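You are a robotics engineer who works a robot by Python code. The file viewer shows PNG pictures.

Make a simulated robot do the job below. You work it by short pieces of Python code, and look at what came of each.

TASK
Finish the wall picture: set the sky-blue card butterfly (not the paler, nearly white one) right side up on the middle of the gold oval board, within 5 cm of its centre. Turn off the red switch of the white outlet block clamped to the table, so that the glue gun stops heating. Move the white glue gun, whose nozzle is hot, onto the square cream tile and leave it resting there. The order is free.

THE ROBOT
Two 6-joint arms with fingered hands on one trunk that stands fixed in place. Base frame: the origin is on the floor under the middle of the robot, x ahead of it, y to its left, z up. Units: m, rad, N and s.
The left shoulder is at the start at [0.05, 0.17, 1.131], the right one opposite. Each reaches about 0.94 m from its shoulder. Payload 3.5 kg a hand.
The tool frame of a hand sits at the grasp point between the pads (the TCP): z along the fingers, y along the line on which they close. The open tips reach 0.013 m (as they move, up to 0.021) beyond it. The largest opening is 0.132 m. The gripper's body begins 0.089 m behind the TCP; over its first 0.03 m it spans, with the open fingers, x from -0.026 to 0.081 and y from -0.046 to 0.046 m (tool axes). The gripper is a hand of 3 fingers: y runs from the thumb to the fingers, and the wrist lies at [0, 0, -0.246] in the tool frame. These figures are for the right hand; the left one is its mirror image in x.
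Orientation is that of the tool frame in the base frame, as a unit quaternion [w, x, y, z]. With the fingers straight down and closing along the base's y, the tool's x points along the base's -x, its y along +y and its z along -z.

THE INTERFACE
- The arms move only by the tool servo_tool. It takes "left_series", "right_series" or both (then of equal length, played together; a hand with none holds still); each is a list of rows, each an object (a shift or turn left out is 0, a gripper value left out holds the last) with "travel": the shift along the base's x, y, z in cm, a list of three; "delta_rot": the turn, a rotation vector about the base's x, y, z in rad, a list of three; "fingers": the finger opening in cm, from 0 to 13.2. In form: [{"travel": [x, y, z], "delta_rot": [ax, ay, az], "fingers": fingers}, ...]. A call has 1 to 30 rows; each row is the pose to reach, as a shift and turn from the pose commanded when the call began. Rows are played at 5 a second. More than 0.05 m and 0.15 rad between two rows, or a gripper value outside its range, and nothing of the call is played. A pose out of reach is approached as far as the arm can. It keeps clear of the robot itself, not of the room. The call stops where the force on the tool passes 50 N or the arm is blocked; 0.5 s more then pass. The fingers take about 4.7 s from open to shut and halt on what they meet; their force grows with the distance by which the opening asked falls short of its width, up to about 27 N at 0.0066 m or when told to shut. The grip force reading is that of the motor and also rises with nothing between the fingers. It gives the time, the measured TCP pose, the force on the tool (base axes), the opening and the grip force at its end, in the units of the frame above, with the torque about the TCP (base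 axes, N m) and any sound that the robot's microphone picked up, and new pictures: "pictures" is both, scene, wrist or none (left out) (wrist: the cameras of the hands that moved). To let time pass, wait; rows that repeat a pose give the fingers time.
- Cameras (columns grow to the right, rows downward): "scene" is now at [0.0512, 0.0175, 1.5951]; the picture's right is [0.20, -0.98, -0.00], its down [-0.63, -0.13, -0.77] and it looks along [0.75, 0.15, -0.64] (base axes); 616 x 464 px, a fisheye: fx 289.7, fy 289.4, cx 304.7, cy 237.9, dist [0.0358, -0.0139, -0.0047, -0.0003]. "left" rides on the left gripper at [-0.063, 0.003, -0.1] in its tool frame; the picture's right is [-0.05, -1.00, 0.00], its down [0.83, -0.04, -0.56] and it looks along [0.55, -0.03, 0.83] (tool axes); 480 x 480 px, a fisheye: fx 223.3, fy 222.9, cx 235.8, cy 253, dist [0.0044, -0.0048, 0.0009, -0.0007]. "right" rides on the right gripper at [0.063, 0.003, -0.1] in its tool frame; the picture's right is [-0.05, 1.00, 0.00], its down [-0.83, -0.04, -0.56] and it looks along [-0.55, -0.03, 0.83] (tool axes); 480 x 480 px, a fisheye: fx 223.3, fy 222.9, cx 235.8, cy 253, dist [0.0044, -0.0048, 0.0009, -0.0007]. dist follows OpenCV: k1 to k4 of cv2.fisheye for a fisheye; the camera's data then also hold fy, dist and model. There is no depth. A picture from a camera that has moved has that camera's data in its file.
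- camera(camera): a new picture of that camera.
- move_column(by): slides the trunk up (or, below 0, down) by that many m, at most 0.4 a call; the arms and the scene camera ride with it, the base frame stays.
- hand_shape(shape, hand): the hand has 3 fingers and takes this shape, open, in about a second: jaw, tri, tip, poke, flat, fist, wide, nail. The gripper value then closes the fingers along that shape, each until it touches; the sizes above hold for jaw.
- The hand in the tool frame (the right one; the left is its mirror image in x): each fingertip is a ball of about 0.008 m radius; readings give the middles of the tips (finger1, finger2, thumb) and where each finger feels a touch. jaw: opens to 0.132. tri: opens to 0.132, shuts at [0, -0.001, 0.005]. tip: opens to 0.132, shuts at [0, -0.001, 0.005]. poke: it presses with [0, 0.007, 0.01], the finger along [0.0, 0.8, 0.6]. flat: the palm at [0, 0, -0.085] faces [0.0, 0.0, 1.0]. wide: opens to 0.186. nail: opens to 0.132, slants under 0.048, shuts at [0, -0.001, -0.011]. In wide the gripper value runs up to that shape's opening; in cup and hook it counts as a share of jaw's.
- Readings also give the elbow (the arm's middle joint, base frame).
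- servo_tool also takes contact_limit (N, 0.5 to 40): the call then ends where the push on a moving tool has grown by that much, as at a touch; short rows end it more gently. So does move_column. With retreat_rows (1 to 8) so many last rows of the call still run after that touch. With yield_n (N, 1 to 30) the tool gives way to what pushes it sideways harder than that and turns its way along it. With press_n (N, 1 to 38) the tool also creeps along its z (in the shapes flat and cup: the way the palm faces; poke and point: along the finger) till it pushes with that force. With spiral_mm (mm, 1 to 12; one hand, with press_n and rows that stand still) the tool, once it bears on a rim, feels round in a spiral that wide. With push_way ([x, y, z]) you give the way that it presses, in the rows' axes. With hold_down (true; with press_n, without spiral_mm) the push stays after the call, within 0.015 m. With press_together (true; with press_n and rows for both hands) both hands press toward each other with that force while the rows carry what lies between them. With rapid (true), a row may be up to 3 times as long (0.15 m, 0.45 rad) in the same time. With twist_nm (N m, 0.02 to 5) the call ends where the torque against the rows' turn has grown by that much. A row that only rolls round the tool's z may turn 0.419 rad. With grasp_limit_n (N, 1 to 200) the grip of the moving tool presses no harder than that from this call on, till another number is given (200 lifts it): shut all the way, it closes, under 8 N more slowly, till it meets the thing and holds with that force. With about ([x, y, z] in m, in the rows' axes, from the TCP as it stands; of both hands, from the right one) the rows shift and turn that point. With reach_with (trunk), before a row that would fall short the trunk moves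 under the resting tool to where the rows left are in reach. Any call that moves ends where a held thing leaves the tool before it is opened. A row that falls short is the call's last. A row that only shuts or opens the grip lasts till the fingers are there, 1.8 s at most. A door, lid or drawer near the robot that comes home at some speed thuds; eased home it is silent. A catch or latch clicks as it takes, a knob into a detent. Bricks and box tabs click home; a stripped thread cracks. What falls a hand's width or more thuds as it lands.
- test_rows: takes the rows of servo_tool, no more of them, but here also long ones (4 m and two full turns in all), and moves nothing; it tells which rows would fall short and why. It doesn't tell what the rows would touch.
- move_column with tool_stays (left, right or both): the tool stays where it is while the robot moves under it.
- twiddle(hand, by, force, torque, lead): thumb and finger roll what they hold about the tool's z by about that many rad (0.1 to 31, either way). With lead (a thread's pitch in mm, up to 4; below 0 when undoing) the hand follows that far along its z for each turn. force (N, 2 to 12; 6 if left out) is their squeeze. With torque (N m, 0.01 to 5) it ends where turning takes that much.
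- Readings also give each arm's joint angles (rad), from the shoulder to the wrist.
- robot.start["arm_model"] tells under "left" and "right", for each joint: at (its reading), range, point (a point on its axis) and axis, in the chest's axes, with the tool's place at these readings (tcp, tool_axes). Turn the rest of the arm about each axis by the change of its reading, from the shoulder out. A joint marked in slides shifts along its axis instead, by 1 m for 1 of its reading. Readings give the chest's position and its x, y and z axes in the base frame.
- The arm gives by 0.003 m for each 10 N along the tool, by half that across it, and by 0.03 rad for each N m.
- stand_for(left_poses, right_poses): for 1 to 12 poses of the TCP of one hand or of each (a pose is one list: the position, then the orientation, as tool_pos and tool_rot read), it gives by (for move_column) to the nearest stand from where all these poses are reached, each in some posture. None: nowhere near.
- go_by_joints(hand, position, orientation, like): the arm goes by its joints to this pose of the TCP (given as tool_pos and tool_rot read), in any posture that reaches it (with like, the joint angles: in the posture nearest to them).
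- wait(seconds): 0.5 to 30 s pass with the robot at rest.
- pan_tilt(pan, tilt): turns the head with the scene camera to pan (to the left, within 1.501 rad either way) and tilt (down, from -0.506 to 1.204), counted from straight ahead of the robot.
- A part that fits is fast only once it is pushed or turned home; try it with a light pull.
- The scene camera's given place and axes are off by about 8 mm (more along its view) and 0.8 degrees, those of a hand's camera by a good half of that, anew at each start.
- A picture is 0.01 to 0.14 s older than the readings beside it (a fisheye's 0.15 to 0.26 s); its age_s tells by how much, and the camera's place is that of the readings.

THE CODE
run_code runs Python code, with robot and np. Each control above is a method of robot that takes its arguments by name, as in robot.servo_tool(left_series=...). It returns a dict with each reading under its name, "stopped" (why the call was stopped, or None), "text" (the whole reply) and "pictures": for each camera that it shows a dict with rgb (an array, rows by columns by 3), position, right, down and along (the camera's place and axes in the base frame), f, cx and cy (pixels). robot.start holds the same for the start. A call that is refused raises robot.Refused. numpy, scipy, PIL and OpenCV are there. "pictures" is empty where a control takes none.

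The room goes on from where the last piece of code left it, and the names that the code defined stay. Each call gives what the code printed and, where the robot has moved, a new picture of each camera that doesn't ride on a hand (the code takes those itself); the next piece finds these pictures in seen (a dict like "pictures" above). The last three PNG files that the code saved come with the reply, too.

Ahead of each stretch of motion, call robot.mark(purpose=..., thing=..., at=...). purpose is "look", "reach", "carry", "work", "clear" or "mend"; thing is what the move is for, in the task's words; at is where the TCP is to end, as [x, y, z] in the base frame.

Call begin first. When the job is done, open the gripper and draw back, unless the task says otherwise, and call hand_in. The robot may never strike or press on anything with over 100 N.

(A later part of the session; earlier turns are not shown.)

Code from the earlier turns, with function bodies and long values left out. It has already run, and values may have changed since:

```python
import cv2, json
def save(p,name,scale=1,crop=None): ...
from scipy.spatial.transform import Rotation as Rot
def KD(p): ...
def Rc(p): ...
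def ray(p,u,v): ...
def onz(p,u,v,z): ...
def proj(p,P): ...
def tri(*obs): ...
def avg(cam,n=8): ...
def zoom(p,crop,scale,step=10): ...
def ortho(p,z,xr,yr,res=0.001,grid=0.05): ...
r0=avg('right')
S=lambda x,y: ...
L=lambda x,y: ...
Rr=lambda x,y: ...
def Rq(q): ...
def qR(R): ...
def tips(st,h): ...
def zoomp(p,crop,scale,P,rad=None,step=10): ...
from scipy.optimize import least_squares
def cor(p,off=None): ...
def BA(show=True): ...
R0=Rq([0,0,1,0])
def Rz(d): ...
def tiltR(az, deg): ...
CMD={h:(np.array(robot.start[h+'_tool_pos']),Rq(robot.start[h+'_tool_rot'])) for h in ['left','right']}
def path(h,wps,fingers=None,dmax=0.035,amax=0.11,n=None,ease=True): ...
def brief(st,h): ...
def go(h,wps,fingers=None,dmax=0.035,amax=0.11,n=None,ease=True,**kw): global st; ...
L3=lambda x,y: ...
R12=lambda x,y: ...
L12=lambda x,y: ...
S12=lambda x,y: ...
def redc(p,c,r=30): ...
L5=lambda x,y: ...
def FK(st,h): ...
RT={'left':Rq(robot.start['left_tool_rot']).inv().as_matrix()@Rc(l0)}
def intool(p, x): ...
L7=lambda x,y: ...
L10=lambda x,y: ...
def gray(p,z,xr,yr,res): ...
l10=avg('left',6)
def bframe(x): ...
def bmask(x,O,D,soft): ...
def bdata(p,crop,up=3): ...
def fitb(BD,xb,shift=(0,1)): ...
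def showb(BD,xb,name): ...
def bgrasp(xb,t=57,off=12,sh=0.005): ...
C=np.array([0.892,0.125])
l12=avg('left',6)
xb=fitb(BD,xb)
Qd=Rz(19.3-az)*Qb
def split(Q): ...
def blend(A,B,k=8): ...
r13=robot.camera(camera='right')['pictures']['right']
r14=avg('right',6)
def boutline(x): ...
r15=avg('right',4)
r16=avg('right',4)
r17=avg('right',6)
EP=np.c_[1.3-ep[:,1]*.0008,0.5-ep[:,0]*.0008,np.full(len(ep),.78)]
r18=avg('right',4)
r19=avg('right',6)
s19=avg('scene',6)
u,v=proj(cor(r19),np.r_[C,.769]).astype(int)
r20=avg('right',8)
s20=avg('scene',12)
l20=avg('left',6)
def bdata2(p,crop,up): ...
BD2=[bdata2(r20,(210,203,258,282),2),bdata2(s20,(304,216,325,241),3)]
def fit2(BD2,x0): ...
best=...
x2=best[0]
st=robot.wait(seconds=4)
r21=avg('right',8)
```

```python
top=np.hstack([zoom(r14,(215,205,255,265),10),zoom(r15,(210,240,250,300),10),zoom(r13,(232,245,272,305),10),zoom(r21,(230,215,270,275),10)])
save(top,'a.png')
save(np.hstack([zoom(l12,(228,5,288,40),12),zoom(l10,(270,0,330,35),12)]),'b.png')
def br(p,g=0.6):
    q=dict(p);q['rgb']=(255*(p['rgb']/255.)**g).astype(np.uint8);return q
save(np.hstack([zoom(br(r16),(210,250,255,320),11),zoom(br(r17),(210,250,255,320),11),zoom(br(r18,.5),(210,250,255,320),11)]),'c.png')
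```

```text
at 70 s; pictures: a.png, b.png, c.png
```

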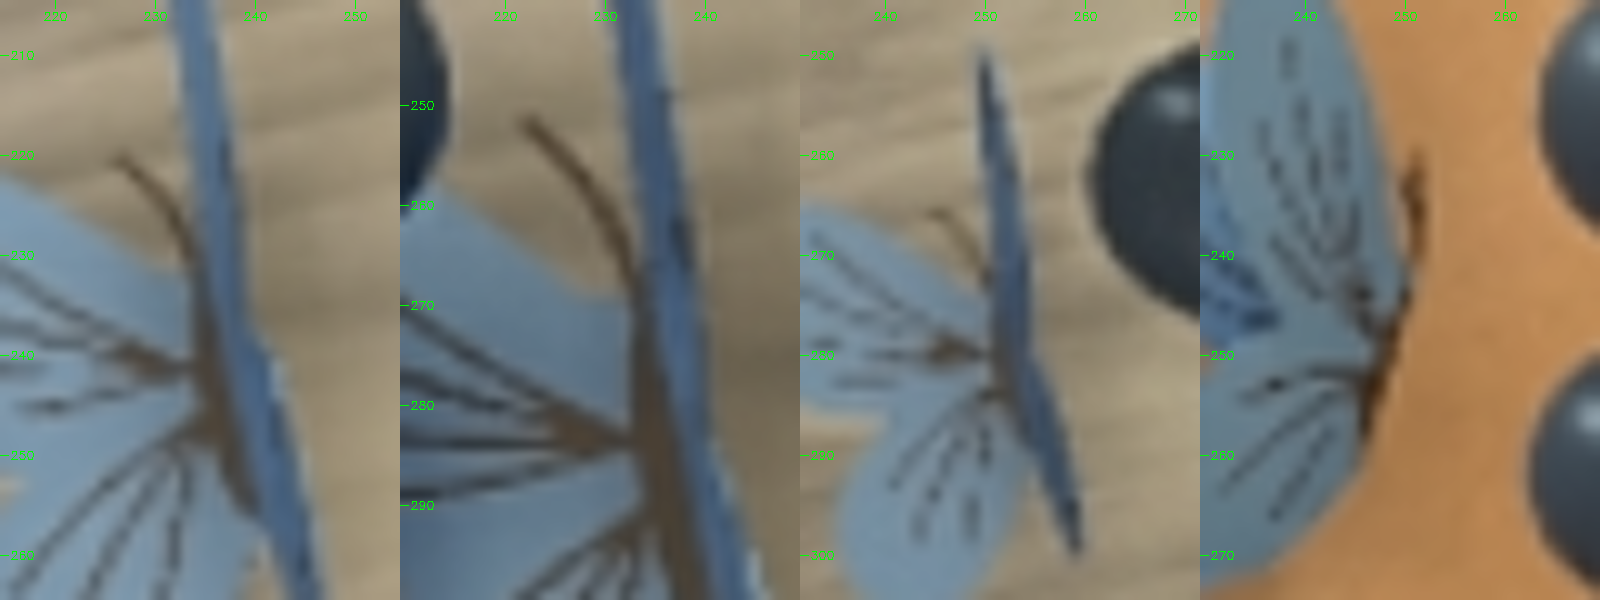

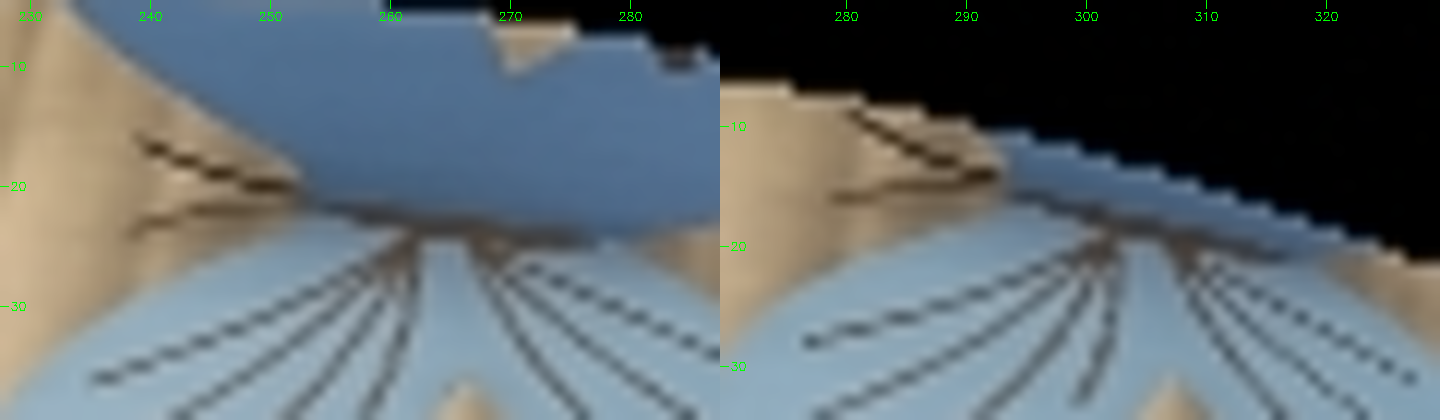

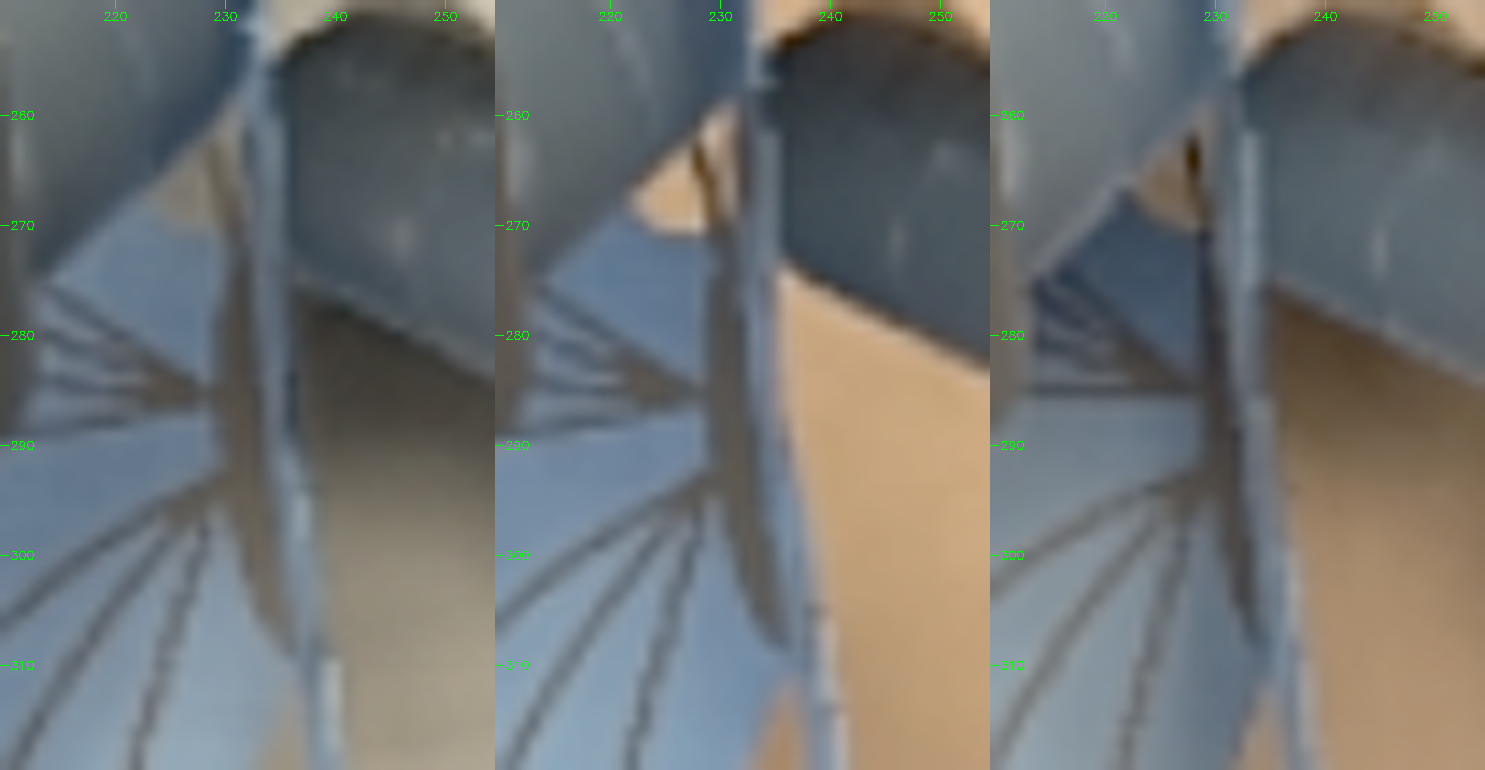

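```python
def wingpts(o,a,w,k,n=120):
    c0,c1,ra,rb,th=(xb[6:11],xb[11:16])[k];t=np.linspace(0,2*np.pi,n)[:,None]
    return o+a*(c0+ra*np.cos(t)*np.cos(th)-rb*np.sin(t)*np.sin(th))+w*(c1+ra*np.cos(t)*np.sin(th)+rb*np.sin(t)*np.cos(th))
def gframe(y):
    o,a,w1,w2=bframe(y);l=np.array([-a[1],a[0],0]);M=Rot.from_rotvec(l*y[6]);return o,M.apply(a),M.apply(w1),M.apply(w2)
def fitg(obs,y0,prior):
    def f(y):
        o,a,w1,w2=gframe(y);r=[]
        for p,wi,k,uv in obs:
            if k<2:
                c=proj(cor(p),wingpts(o,a,(w1,w2)[wi],k));A=c[:-1];B=c[1:]-A
                for q in uv:
                    t=np.clip(((q-A)*B).sum(1)/(B*B).sum(1),0,1);r.append(np.linalg.norm(A+B*t[:,None]-q,axis=1).min())
            else: r+=list(proj(cor(p),o+a*uv[0][0]+(w1,w2)[wi]*uv[0][1])-uv[1])
        for i,v,s in prior: r.append((y[i]-v)/s)
        return np.array(r)
    res=least_squares(f,y0,x_scale=[.001]*3+[.03]*4,diff_step=None);print(res.x[:3].round(4),np.degrees(res.x[3:]).round(1),'rms',np.sqrt(np.mean(res.fun**2)).round(2));return res.x
def px(org,sc,l,dx=0): return [np.array([org[0]+(x-dx)/sc-.5,org[1]+y/sc-.5]) for x,y in l]
def showg(p,y,crop,sc,extra=[]):
    o,a,w1,w2=gframe(y);return zoomp(cor(p),crop,sc,[q for w in (w1,w2) for k in (0,1) for q in wingpts(o,a,w,k,24)]+list(extra))
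o17=[(r17,0,1,px((160,190),5,[(153,670),(165,610),(200,565),(175,750),(240,780),(310,750),(360,680)])),(r17,0,0,px((160,190),5,[(43,335),(68,300),(200,538),(320,405)])),
 (r17,1,0,px((160,190),5,[(342,88),(358,200),(370,330)])),(r17,1,1,px((160,190),5,[(417,762),(400,620)])),(r17,0,2,[(-0.014,0),px((160,190),5,[(384,598)])[0]])]
y17=fitg(o17,[0.882,0.115,0.812,np.radians(20),0,np.radians(76),0],[(2,.8115,.001)])
o18=[(r18,0,1,px((160,190),5,[(841,660),(855,590),(900,530),(865,740),(935,780),(1000,755),(1055,685)],700)),(r18,0,0,px((160,190),5,[(711,285),(730,230),(775,210),(830,222),(885,260),(725,340)],700)),
 (r18,1,0,px((160,190),5,[(1038,88),(1048,200),(1058,330)],700)),(r18,1,1,px((160,190),5,[(1104,762),(1088,620)],700)),(r18,0,2,[(-0.014,0),px((160,190),5,[(1074,598)],700)[0]])]
y18=fitg(o18,[0.882,0.115,0.769,np.radians(20),0.5,np.radians(76),0],[(2,.769,.001)])
o21=[(r21,0,0,px((195,200),8,[(839,255),(850,205),(880,175),(915,165),(850,310),(890,365),(935,400)],648)),(r21,0,1,px((195,200),8,[(837,535),(850,480),(890,440),(850,580),(900,602)],648)),
 (r21,1,0,px((195,200),8,[(985,73),(950,100),(933,180),(945,290),(1025,105),(1060,190),(1085,290)],648)),(r21,1,1,px((195,200),8,[(903,520),(915,455),(955,405),(915,568),(950,585),(1010,550),(1050,490)],648)),(r21,0,2,[(-0.014,0),px((195,200),8,[(1060,475)],648)[0]])]
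y21=fitg(o21,np.r_[x2[:6],0],[(2,.770,.001)])
save(np.hstack([showg(r18,y18,(160,200,270,350),5),showg(r21,y21,(200,204,275,279),10)]),'a.png')
```

```text
[0.8813 0.1169 0.8118] [20.7  1.  77.5 -1. ] rms 1.13
[0.8827 0.1202 0.7701] [19.6 37.8 78.6 -0.9] rms 1.05
[0.8846 0.1145 0.7706] [ -2.9  -1.4 115.4  -3.3] rms 0.93
at 70 s; pictures: a.png
```

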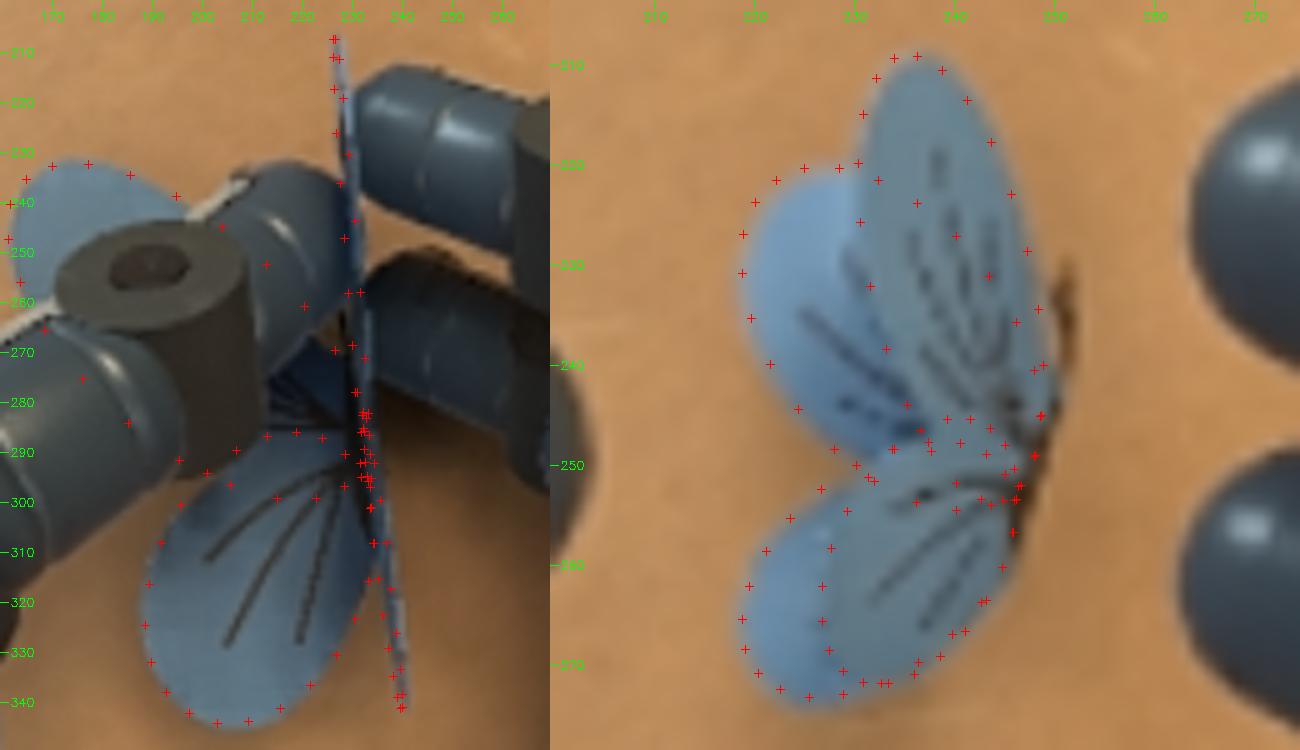

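```python
Qm=tiltR(19.3,3.5)*Qd*Rot.from_euler('z',-22,degrees=True);print(Qm.as_matrix().round(3))
TH=np.array([0,-0.034,0.0045]);F1=np.array([.012,.033,.005]);F2=np.array([-.012,.033,.005])
def fold(y,s,lat,h):
    a=np.array([np.cos(y[3]),np.sin(y[3]),0]);l=np.array([-a[1],a[0],0]);return np.array(y[:3])+a*s+l*lat+[0,0,h]
def infold(y,X):
    a=np.array([np.cos(y[3]),np.sin(y[3]),0]);l=np.array([-a[1],a[0],0]);d=X-y[:3];return np.array([d@a,d@l,d[2]])
for s_,la,h in [(0.005,.036,.045),(0.005,.027,.024),(0.005,.003,.026),(0.004,.0055,.0085)]:
    p_=fold(y21,s_,la,h)-Qm.apply(TH);w=p_+Qm.apply([0,0,-.246])
    print(p_.round(4),np.linalg.norm(w-[0.05,-0.17,0.993]).round(4),infold(y21,p_+Qm.apply(F1)).round(3),infold(y21,p_+Qm.apply(F2)).round(3))
pe=fold(y21,0.005,.036,.045)-Qm.apply(TH)-[0,0,0.0015]
wps=[(pe+[-0.008,-0.002,0.03],Qm),(pe,Qm)]
t=robot.test_rows(right_series=path('right',wps))['text'];print(t)
assert t.startswith('every') and Qm.as_matrix()[2,1]>0.15
robot.mark(purpose='mend',thing='sky-blue card butterfly',at=pe.tolist())
go('right',wps,fingers=5.2,n=11)
```

```text
[[ 0.399  0.433  0.809]
 [ 0.381 -0.88   0.283]
 [ 0.834  0.195 -0.516]]
[0.9025 0.119  0.8245] 0.6906 [ 0.042 -0.016  0.068] [ 0.033 -0.026  0.048]
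[0.902  0.11   0.8035] 0.689 [ 0.042 -0.025  0.047] [ 0.033 -0.035  0.027]
[0.9008 0.0861 0.8055] 0.6807 [ 0.042 -0.049  0.049] [ 0.033 -0.059  0.029]
[0.8999 0.0886 0.788 ] 0.6824 [ 0.041 -0.047  0.031] [ 0.032 -0.057  0.011]
every row is in reach
right fingertips at the last pose, as now bent (base frame): [[0.923, 0.104, 0.837], [0.912, 0.094, 0.817], [0.896, 0.142, 0.818]]
t 72.5 stopped: None
  right_tool_pos [0.9028, 0.1173, 0.8257]
  right_tool_rot [-0.026, 0.836, 0.243, 0.491]
  right_contact_force [0.0, -0.4, -0.1]
  right_ft_torque [-0.01, 0.01, 0.01]
  right_grip_width 0.0515
  right_gripper_force 0.1
  right_shape jaw
  right_fingertips [[0.0126, 0.0336, 0.0062], [-0.0115, 0.0337, 0.0064], [-0.0002, -0.0352, 0.0038]]
  right_joint angles [-0.321, 1.513, 0.0, 0.271, 0.03, -0.487, 1.309]
  right_elbow [0.6097, 0.0165, 0.9592]
  right joints allow a turn about the tool's z of [1.571, -4.189]
  chest [0.001, 0.0011, 0.9931]
at 73 s; pictures: scene
```

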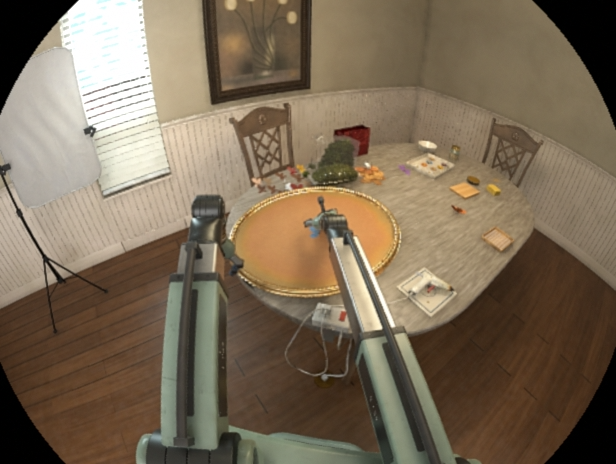

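```python
r22=avg('right',8);r22['cam']='right';st22=st
print(intool(r22,[0,0,0]),FK(st,'right'),st['right_tool_pos'],CMD['right'][0])
save(showg(r22,y21,(140,190,320,350),6,[intool(r22,t) for t in st['right_fingertips']]),'a.png')
```

```text
[0.90332592 0.1181263  0.82575523] [0.90432384 0.11886231 0.82590674] [0.9028, 0.1173, 0.8257] [0.90246335 0.11902054 0.82304054]
at 73 s; pictures: a.png
```

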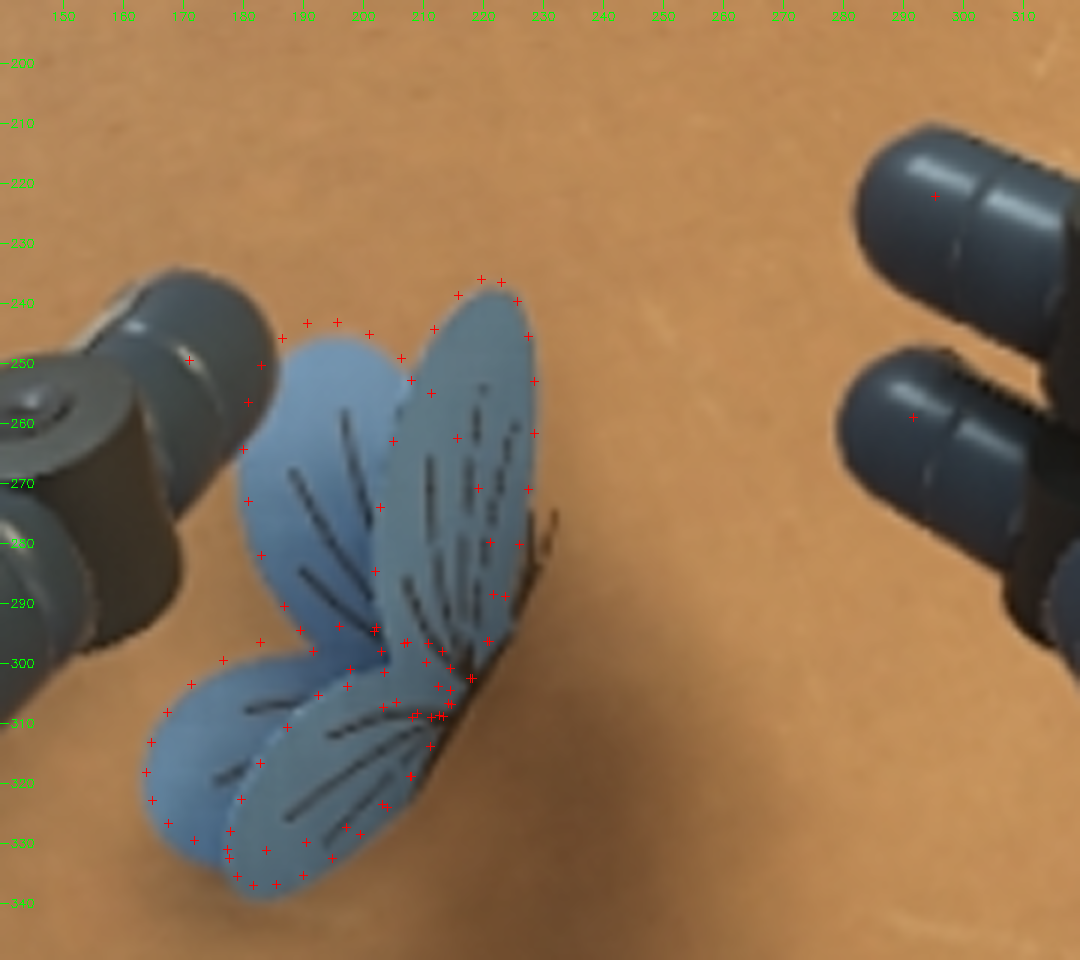

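```python
Z=lambda l:px((140,190),6,l)
o22=[(r22,0,0,Z([(340,337),(290,355),(395,362),(238,490),(255,570),(300,635)])),(r22,0,1,Z([(142,785),(165,715),(230,670),(160,835),(205,866)])),
(r22,1,0,Z([(497,288),(450,318),(400,410),(375,550),(388,640),(532,345),(537,430),(530,540)])),(r22,1,1,Z([(224,850),(245,775),(310,705),(260,900),(330,875),(390,822)])),(r22,0,2,[(-0.014,0),Z([(418,787)])[0]])]
y22=fitg(o22,y21,[(2,.770,.0007),(6,0,.02),(4,0,.02)])
TH=np.array([0,-0.0348,0.0042]);th=intool(r22,TH);print('thumb in fold frame',infold(y22,th).round(4))
D0=CMD['right'][0]-th
def tw(y,s,lat,h): return (fold(y,s,lat,h)+D0,Qm)
arc=[(0.0275*np.cos(np.radians(a_))*k,0.0275*np.sin(np.radians(a_))*k) for a_,k in [(45,1),(57,.98),(69,.95),(81,.9)]]
wps=[tw(y22,0.006,.031,.027),tw(y22,0.006,.025,.0195)]+[tw(y22,0.006,*q) for q in arc]
robot.mark(purpose='mend',thing='sky-blue card butterfly',at=wps[-1][0].tolist())
go('right',wps,n=18,contact_limit=1.5)
r23=avg('right',6);r23['cam']='right'
print('thumb in fold frame',infold(y22,intool(r23,TH)).round(4))
save(showg(r23,y22,(110,190,290,350),6),'a.png')
```

```text
[0.8831 0.1135 0.7705] [-3.100e+00  1.000e-01  1.175e+02 -1.000e-01] rms 1.12
thumb in fold frame [0.0065 0.0368 0.0463]
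t 76.6 stopped: None
  right_tool_pos [0.9002, 0.0876, 0.8046]
  right_tool_rot [-0.027, 0.836, 0.243, 0.491]
  right_contact_force [0.7, -0.4, 0.3]
  right_ft_torque [-0.01, 0.0, -0.01]
  right_grip_width 0.0515
  right_gripper_force 0.2
  right_shape jaw
  right_fingertips [[0.0126, 0.0336, 0.0062], [-0.0115, 0.0337, 0.0064], [-0.0002, -0.0352, 0.0038]]
  right_joint angles [-0.279, 1.48, 0.0, 0.26, 0.115, -0.456, 1.21]
  right_elbow [0.6051, -0.0133, 0.9419]
  right joints allow a turn about the tool's z of [1.745, -4.189]
  chest [0.001, 0.0011, 0.9931]
thumb in fold frame [0.0059 0.0038 0.0237]
at 77 s; pictures: scene, a.png
```

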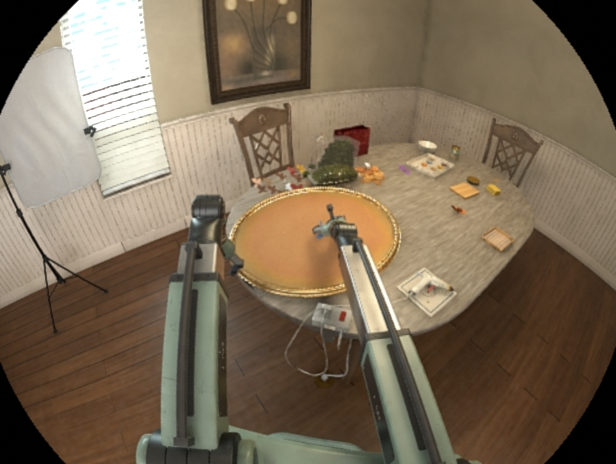

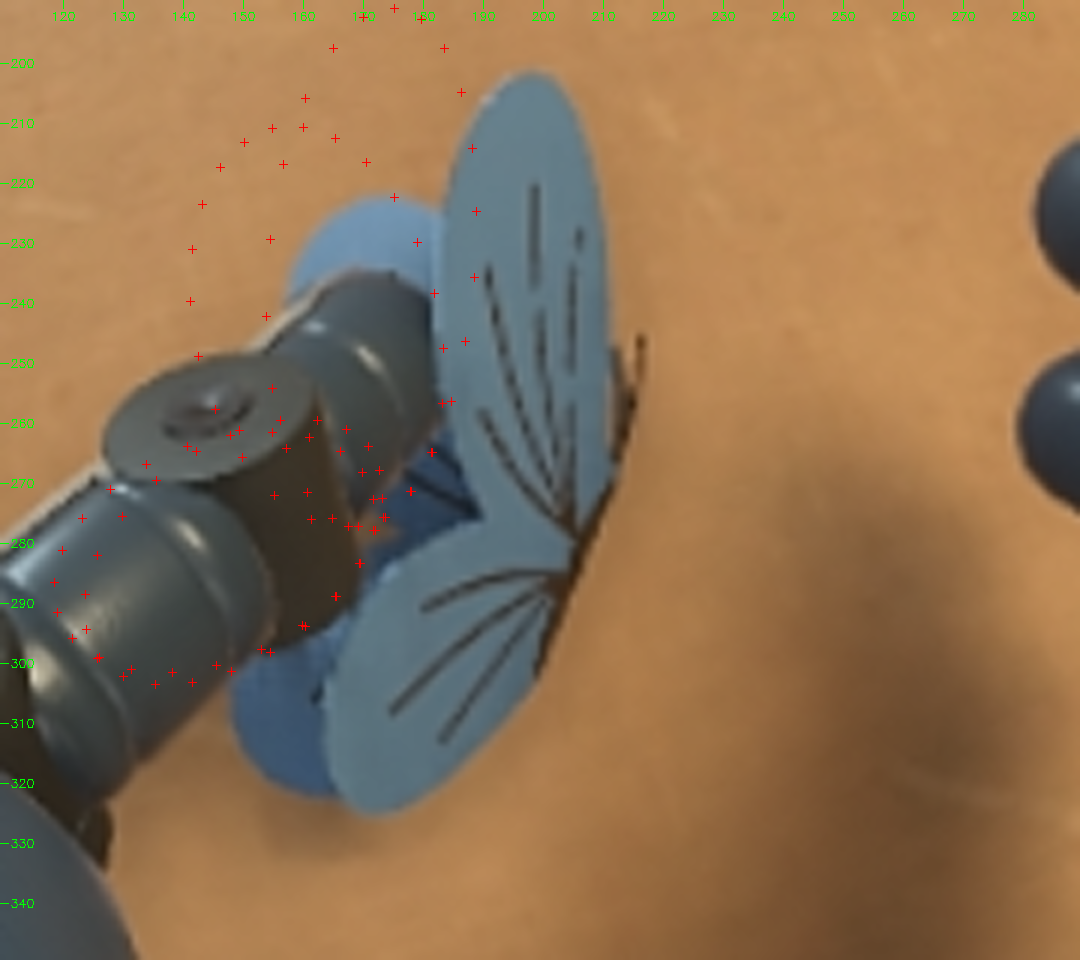

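```python
r23=avg('right',8);r23['cam']='right'
Z=lambda l:px((110,190),6,l)
o23=[(r23,0,0,Z([(385,196),(330,215),(292,280),(435,208)])),(r23,0,1,Z([(230,705),(250,762),(310,797)])),
(r23,1,0,Z([(533,70),(480,105),(447,190),(436,330),(452,440),(575,110),(600,210),(610,330)])),(r23,1,1,Z([(323,735),(340,630),(400,555),(340,795),(385,815),(455,782),(510,725)])),(r23,0,2,[(-0.014,0),Z([(539,675)])[0]])]
y23=fitg(o23,y22+[0,-.02,0,.1,0,0,0],[(2,.770,.0007),(6,0,.02),(4,0,.05)])
print('thumb',infold(y23,intool(r23,TH)).round(4))
def backtool(p,u,v,x):
    o,d=ray(cor(p),u,v);Q=Rc(p)@np.linalg.inv(RT[p['cam']]);o=Q.T@(o-intool(p,[0,0,0]));d=Q.T@d;return (o+d*(x-o[0])/d[0]).round(4)
print('open thumb',backtool(r0,96,260.5,.009),backtool(r0,87,302,.0105),'finger',backtool(r0,379,230.5,.021),backtool(r0,397,273,.0225))
print('3cm thumb',backtool(r14,161,256,.009),backtool(r14,102,297,.0105))
print('5cm thumb',backtool(r23,144,258,.009))
save(r23,'r.png',2);save(showg(r23,y23,(110,190,290,350),5),'a.png')
```

```text
[0.8859 0.0927 0.7713] [  7.2   0.7 118.8  -0.2] rms 1.09
thumb [0.0063 0.0236 0.023 ]
open thumb [ 0.009  -0.0703 -0.0183] [ 0.0105 -0.0562 -0.0494] finger [ 0.021   0.0681 -0.0199] [ 0.0225  0.0558 -0.0522]
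3cm thumb [ 0.009  -0.0332 -0.0163] [ 0.0105 -0.0501 -0.0461]
5cm thumb [ 0.009  -0.0416 -0.0175]
at 77 s; pictures: r.png, a.png
```

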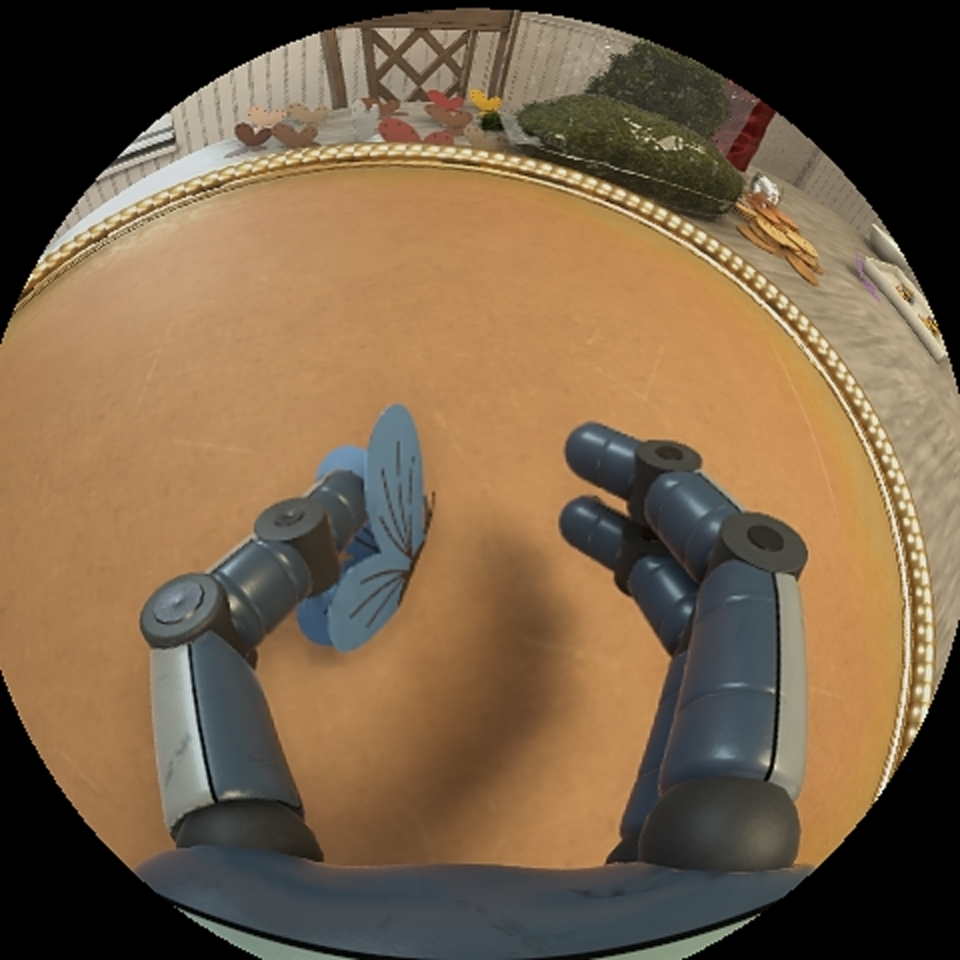

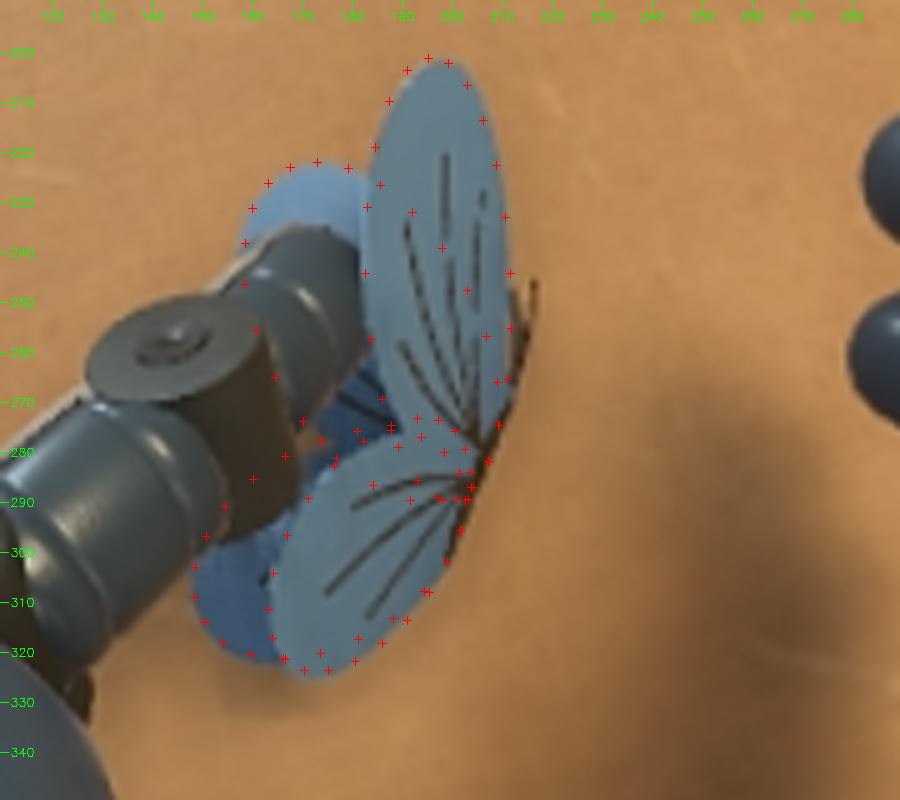

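```python
def chain(pts_,rs):
    out=[]
    for i in range(len(pts_)-1):
        for t in np.linspace(0,1,6): out.append(np.r_[np.array(pts_[i])*(1-t)+np.array(pts_[i+1])*t,rs[i]*(1-t)+rs[i+1]*t])
    return out
def handS(h,op):
    f=lambda v:np.interp(op,[3,5.2,13.2],v)
    ys=[f([.0244,.035,.075]),f([.0332,.0416,.0703]),f([.0501,.053,.0562]),.022];zs=[.004,-.0175,-.048,-.085];rs=[.008,.0115,.014,.016]
    S=chain([[0,-y,z] for y,z in zip(ys,zs)],rs)
    for x in (.012,-.012): S+=chain([[x,y,z] for y,z in zip(ys,zs)],rs)
    for y in (-.02,.02): S+=chain([[0,y,-.105],[0,y,-.125]],[.03,.03])
    S+=chain([[0,0,-.14],[0,0,-.246]],[.04,.05]);sg=1 if h=='right' else -1
    S+=chain([[sg*.03,0,-.14],[sg*.072,0,-.108]],[.012,.018])
    return np.array(S)
def world(S,p,Q): return np.c_[p+Q.apply(S[:,:3]),S[:,3]]
def gap(A,B): return (np.linalg.norm(A[:,None,:3]-B[None,:,:3],axis=2)-A[:,None,3]-B[None,:,3]).min()
thR=intool(r23,TH)
pin=fold(y23,0.027,0.036,0.008);print(pin)
res=[]
for opR in (5.2,13.2):
    SR=handS('right',opR);WR=world(SR,thR-Qm.apply(SR[0,:3]),Qm)
    for opL in (3.9,13.2):
        SL=handS('left',opL);best=[]
        for az in range(-40,-10,3):
            for tl_ in (45,50,55,60,65,70):
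                for roll in range(-180,180,15):
                    Q=tiltR(az,tl_)*Rz(az)*R0*Rot.from_euler('z',roll,degrees=True)
                    p_=pin-Q.apply(SL[0,:3]);w=p_+Q.apply([0,0,-.246]);d=np.linalg.norm(w-[.05,.17,.993])
                    if d>.695: continue
                    W=world(SL,p_,Q)
                    if (W[4:,2]-W[4:,3]).min()<.7735: continue
                    best.append((round(gap(W,WR),4),az,tl_,roll,round(d,3),round(gap(W[12:],WR),4)))
        best.sort(reverse=True);print(opR,opL,np.array(best[:4]),np.array([b for b in best if 0<=b[3]<=30][:3]),sep='\n')
```

```text
[0.90821274 0.13180211 0.77926152]
5.2
3.9
[[ 4.90e-03 -3.10e+01  5.50e+01  1.20e+02  6.91e-01  4.90e-03]
 [ 1.90e-03 -2.80e+01  5.00e+01  1.35e+02  6.93e-01  1.90e-03]
 [ 1.50e-03 -2.50e+01  5.00e+01  1.35e+02  6.89e-01  1.50e-03]
 [ 1.30e-03 -2.20e+01  5.50e+01  6.00e+01  6.90e-01  1.30e-03]]
[[-1.00e-03 -2.80e+01  6.00e+01  3.00e+01  6.94e-01 -1.00e-03]
 [-3.30e-03 -2.50e+01  6.00e+01  3.00e+01  6.87e-01 -3.30e-03]
 [-3.30e-03 -2.80e+01  6.50e+01  1.50e+01  6.88e-01 -3.30e-03]]
5.2
13.2
[[ 7.40e-03 -2.20e+01  7.00e+01  1.50e+01  6.92e-01  2.43e-02]
 [ 6.70e-03 -2.20e+01  7.00e+01  3.00e+01  6.91e-01  2.19e-02]
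 [ 6.60e-03 -1.90e+01  7.00e+01  1.50e+01  6.83e-01  2.21e-02]
 [ 6.10e-03 -1.90e+01  6.50e+01  1.50e+01  6.89e-01  2.15e-02]]
[[ 7.40e-03 -2.20e+01  7.00e+01  1.50e+01  6.92e-01  2.43e-02]
 [ 6.70e-03 -2.20e+01  7.00e+01  3.00e+01  6.91e-01  2.19e-02]
 [ 6.60e-03 -1.90e+01  7.00e+01  1.50e+01  6.83e-01  2.21e-02]]
13.2
3.9
[[ 9.50e-03 -3.10e+01  5.50e+01  1.20e+02  6.91e-01  1.13e-02]
 [ 8.90e-03 -2.80e+01  5.50e+01  1.20e+02  6.86e-01  1.31e-02]
 [ 8.30e-03 -2.50e+01  5.50e+01  1.20e+02  6.82e-01  1.28e-02]
 [ 7.80e-03 -2.50e+01  5.00e+01  1.20e+02  6.94e-01  1.56e-02]]
[[ 7.00e-04 -2.80e+01  6.00e+01  3.00e+01  6.94e-01  1.32e-02]
 [-0.00e+00 -2.80e+01  6.50e+01  1.50e+01  6.88e-01  1.11e-02]
 [-3.00e-04 -2.50e+01  6.00e+01  3.00e+01  6.87e-01  1.11e-02]]
13.2
13.2
[[ 7.40e-03 -2.20e+01  7.00e+01  1.50e+01  6.92e-01  3.11e-02]
 [ 6.70e-03 -2.20e+01  7.00e+01  3.00e+01  6.91e-01  2.92e-02]
 [ 6.60e-03 -1.90e+01  7.00e+01  1.50e+01  6.83e-01  2.97e-02]
 [ 6.60e-03 -4.00e+01  7.00e+01  1.05e+02  6.92e-01  1.93e-02]]
[[ 7.40e-03 -2.20e+01  7.00e+01  1.50e+01  6.92e-01  3.11e-02]
 [ 6.70e-03 -2.20e+01  7.00e+01  3.00e+01  6.91e-01  2.92e-02]
 [ 6.60e-03 -1.90e+01  7.00e+01  1.50e+01  6.83e-01  2.97e-02]]
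at 77 s; pictures: none, as the robot has not moved
```

```python
Ql=tiltR(-20,66)*Rz(-20)*R0*Rot.from_euler('z',15,degrees=True);THL=np.array([0,-0.075,0.0043]);print(Ql.as_matrix().round(3))
pl=pin-Ql.apply(THL);pl0=fold(y23,0.026,0.058,0.022)-Ql.apply(THL)
pl1=pl0+[-0.04,0.04,0.04]
lw=blend(CMD['left'],(pl1,Ql),5)+[(pl0,Ql)];print([w[0].round(3).tolist() for w in lw])
SR=handS('right',5.2);WR=world(SR,thR-Qm.apply(SR[0,:3]),Qm);SL=handS('left',13.2)
print([(round(gap(world(SL,*w),WR),3),round((world(SL,*w)[:,2]-SL[:,3]).min(),3)) for w in lw+[(pl,Ql)]])
print(robot.test_rows(left_series=path('left',lw,fingers=13.2))['text'])
print(robot.test_rows(left_series=path('left',lw+[(pl,Ql)],fingers=13.2))['text'])
```

```text
[[-0.281  0.429  0.858]
 [ 0.378  0.872 -0.312]
 [-0.882  0.236 -0.407]]
[[0.604, 0.312, 0.864], [0.685, 0.295, 0.849], [0.761, 0.28, 0.842], [0.831, 0.268, 0.844], [0.893, 0.26, 0.853], [0.933, 0.22, 0.813]]
[(np.float64(0.19), np.float64(0.848)), (np.float64(0.152), np.float64(0.829)), (np.float64(0.109), np.float64(0.824)), (np.float64(0.066), np.float64(0.826)), (np.float64(0.059), np.float64(0.825)), (np.float64(0.024), np.float64(0.785)), (np.float64(0.006), np.float64(0.771))]
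every row is in reach
left fingertips at the last pose, as now bent (base frame): [[0.952, 0.237, 0.827], [0.945, 0.246, 0.806], [0.924, 0.194, 0.804]]
every row is in reach
left fingertips at the last pose, as now bent (base frame): [[0.956, 0.216, 0.813], [0.949, 0.225, 0.792], [0.928, 0.172, 0.79]]
at 77 s; pictures: scene
```

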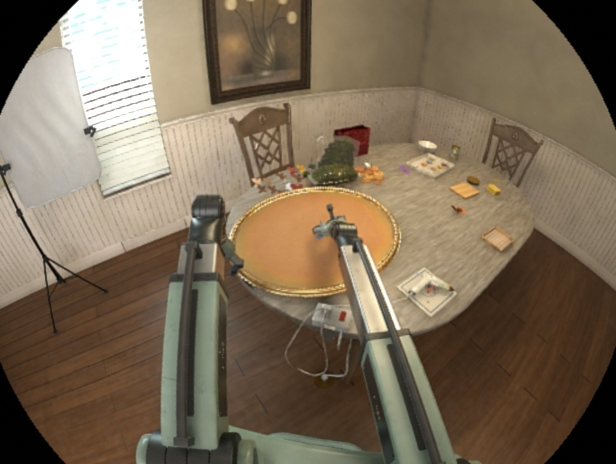

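```python
lw=[(w[0]+[0,0,dz],w[1]) for w,dz in zip(lw,[.015,.025,.025,.018,0,0])]
robot.mark(purpose='mend',thing='sky-blue card butterfly',at=pl0.tolist())
go('left',lw,fingers=13.2,dmax=0.028)
```

```text
t 82.0 stopped: None
  left_tool_pos [0.9337, 0.2206, 0.8119]
  left_tool_rot [0.545, 0.253, 0.799, -0.022]
  left_contact_force [0.0, -0.4, 0.1]
  left_ft_torque [0.03, 0.02, -0.02]
  left_grip_width 0.1318
  left_gripper_force 0.1
  left_shape jaw
  left_fingertips [[-0.0114, 0.074, 0.0045], [0.0115, 0.0734, 0.005], [0.0, -0.0753, 0.0039]]
  left_joint angles [0.187, 1.454, 0.0, 0.267, 0.981, -0.593, 0.176]
  left_elbow [0.6242, 0.2793, 0.9241]
  left joints allow a turn about the tool's z of [3.142, -2.793]
  chest [0.0012, 0.0011, 0.9931]
at 82 s; pictures: scene
```

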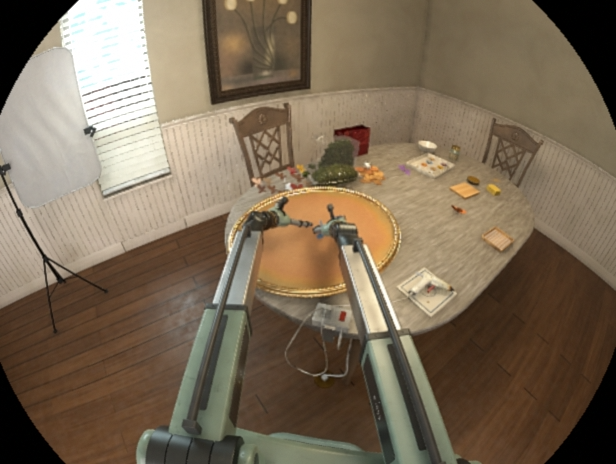

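```python
r24=avg('right',6);r24['cam']='right';l24=avg('left',6);l24['cam']='left'
print(intool(l24,[0,0,0]),FK(st,'left'),st['left_tool_pos'],CMD['left'][0])
tL=intool(l24,THL);print(infold(y23,tL).round(4),infold(y23,intool(r24,TH)).round(4))
save(showg(r24,y23,(60,160,260,340),5,[tL]),'a.png');save(showg(l24,y23,(280,160,460,340),5,[tL,intool(r24,TH)]),'b.png')
```

```text
[0.93101289 0.22165255 0.81157305] [0.93322464 0.22193922 0.8131501 ] [0.9337, 0.2206, 0.8119] [0.93298315 0.22022449 0.81274371]
[0.0242 0.0598 0.0205] [0.0069 0.0243 0.0231]
at 82 s; pictures: a.png, b.png
```

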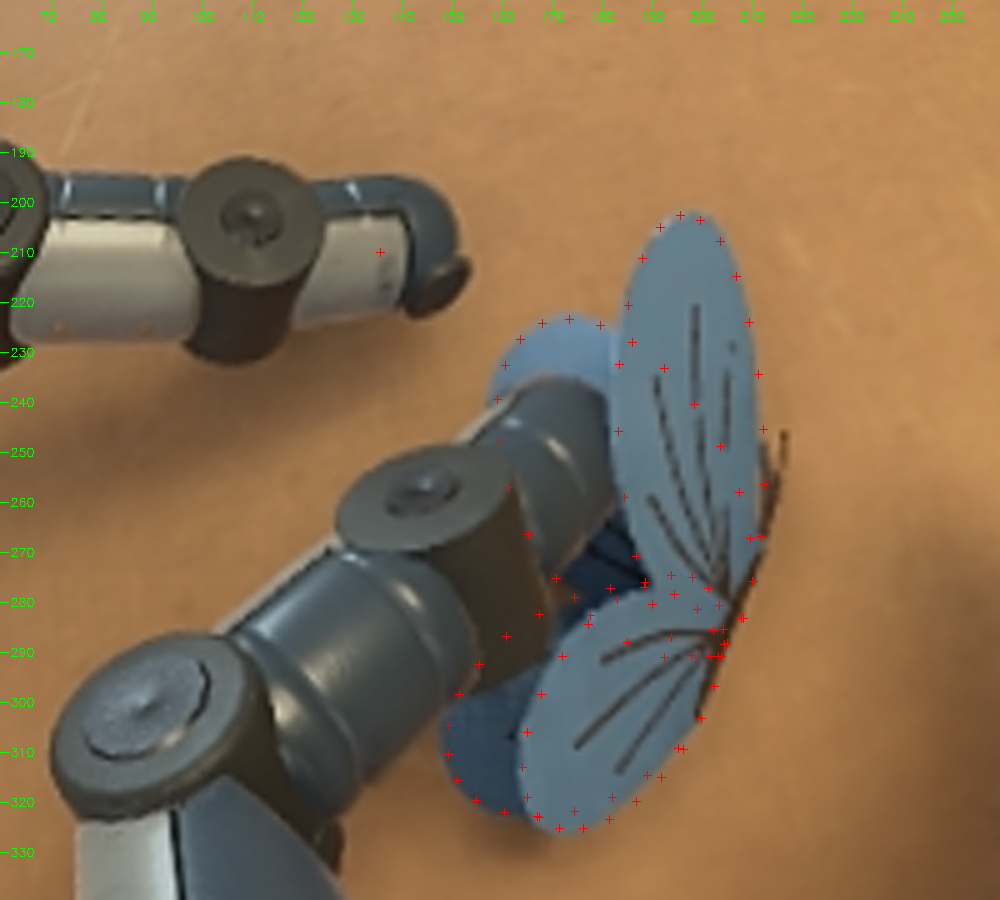

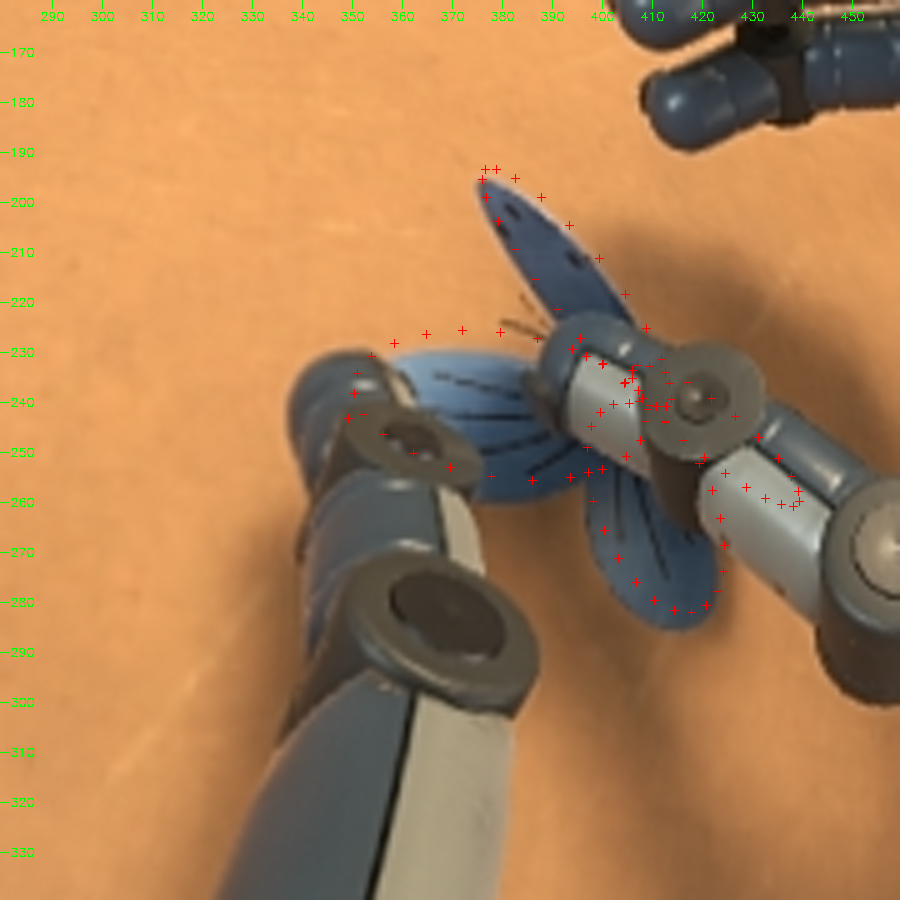

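```python
pl2=fold(y23,0.0245,0.0395,0.015)-Ql.apply(THL)
robot.mark(purpose='mend',thing='sky-blue card butterfly',at=(pl2-[0,0,.005]).tolist())
go('left',[(pl2,Ql)],n=6,contact_limit=1.5)
assert not st['stopped']
st=robot.servo_tool(left_series=[{}]*5,press_n=1.5,push_way=[0,0,-1],hold_down=True);print(st['text'])
r25=avg('right',6);r25['cam']='right';l25=avg('left',6);l25['cam']='left'
tL=intool(l25,THL);print(infold(y23,tL).round(4),infold(y23,intool(r25,TH)).round(4))
save(np.hstack([showg(r25,y23,(90,180,260,340),4,[tL]),showg(l25,y23,(280,160,450,320),4,[tL])]),'a.png')
```

```text
t 83.7 stopped: None
  left_tool_pos [0.9328, 0.2022, 0.8051]
  left_tool_rot [0.544, 0.254, 0.8, -0.021]
  left_contact_force [1.0, 0.0, 0.2]
  left_ft_torque [-0.03, 0.02, 0.03]
  left_grip_width 0.1318
  left_gripper_force 0.0
  left_shape jaw
  left_fingertips [[-0.0114, 0.074, 0.0045], [0.0115, 0.0734, 0.005], [0.0, -0.0753, 0.0039]]
  left_joint angles [0.161, 1.443, 0.0, 0.265, 0.974, -0.565, 0.188]
  left_elbow [0.621, 0.2667, 0.9186]
  left joints allow a turn about the tool's z of [3.142, -2.793]
  chest [0.0012, 0.001, 0.9931]
time: 84.8
left_tool_pos: [0.9329, 0.2025, 0.803]
left_tool_rot: [0.544, 0.254, 0.799, -0.022]
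left_contact_force: [-0.6, 0.0, -0.4]
left_mean force: [0.08, 0.16, 0.02]
left_still pressing with: 1.5
left_ft_torque: [0.0, 0.01, -0.03]
left_grip_width: 0.1318
left_gripper_force: 0.1
left_shape: jaw
left_fingertips: [[-0.0114, 0.074, 0.0045], [0.0115, 0.0734, 0.005], [0.0, -0.0753, 0.0039]]
left_joint angles: [0.161, 1.44, 0.0, 0.265, 0.979, -0.564, 0.182]
left_elbow: [0.6221, 0.2626, 0.9177]
right_tool_pos: [0.9004, 0.0863, 0.8035]
right_tool_rot: [-0.028, 0.837, 0.244, 0.49]
right_contact_force: [0.0, 0.6, -0.6]
right_mean force: [0.26, -0.13, 0.06]
right_ft_torque: [-0.03, -0.01, 0.06]
right_grip_width: 0.0515
right_gripper_force: 0.1
right_shape: jaw
right_fingertips: [[0.0126, 0.0336, 0.0062], [-0.0115, 0.0337, 0.0064], [-0.0002, -0.0352, 0.0038]]
right_joint angles: [-0.278, 1.48, 0.0, 0.26, 0.115, -0.456, 1.208]
right_elbow: [0.6051, -0.0133, 0.9419]
left joints allow a turn about the tool's z of: [3.142, -2.793]
trunk travel left (down, up): [-0.478, 0.232]
chest position: [0.0012, 0.001, 0.9931]
chest axes: [[1.0, 0.0, -0.0006], [0.0, 1.0, -0.0003], [0.0006, 0.0003, 1.0]]
head pan, tilt: [0.197, 0.7]
[0.021  0.0411 0.0113] [0.0068 0.0243 0.0231]
at 85 s; pictures: scene, a.png
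```

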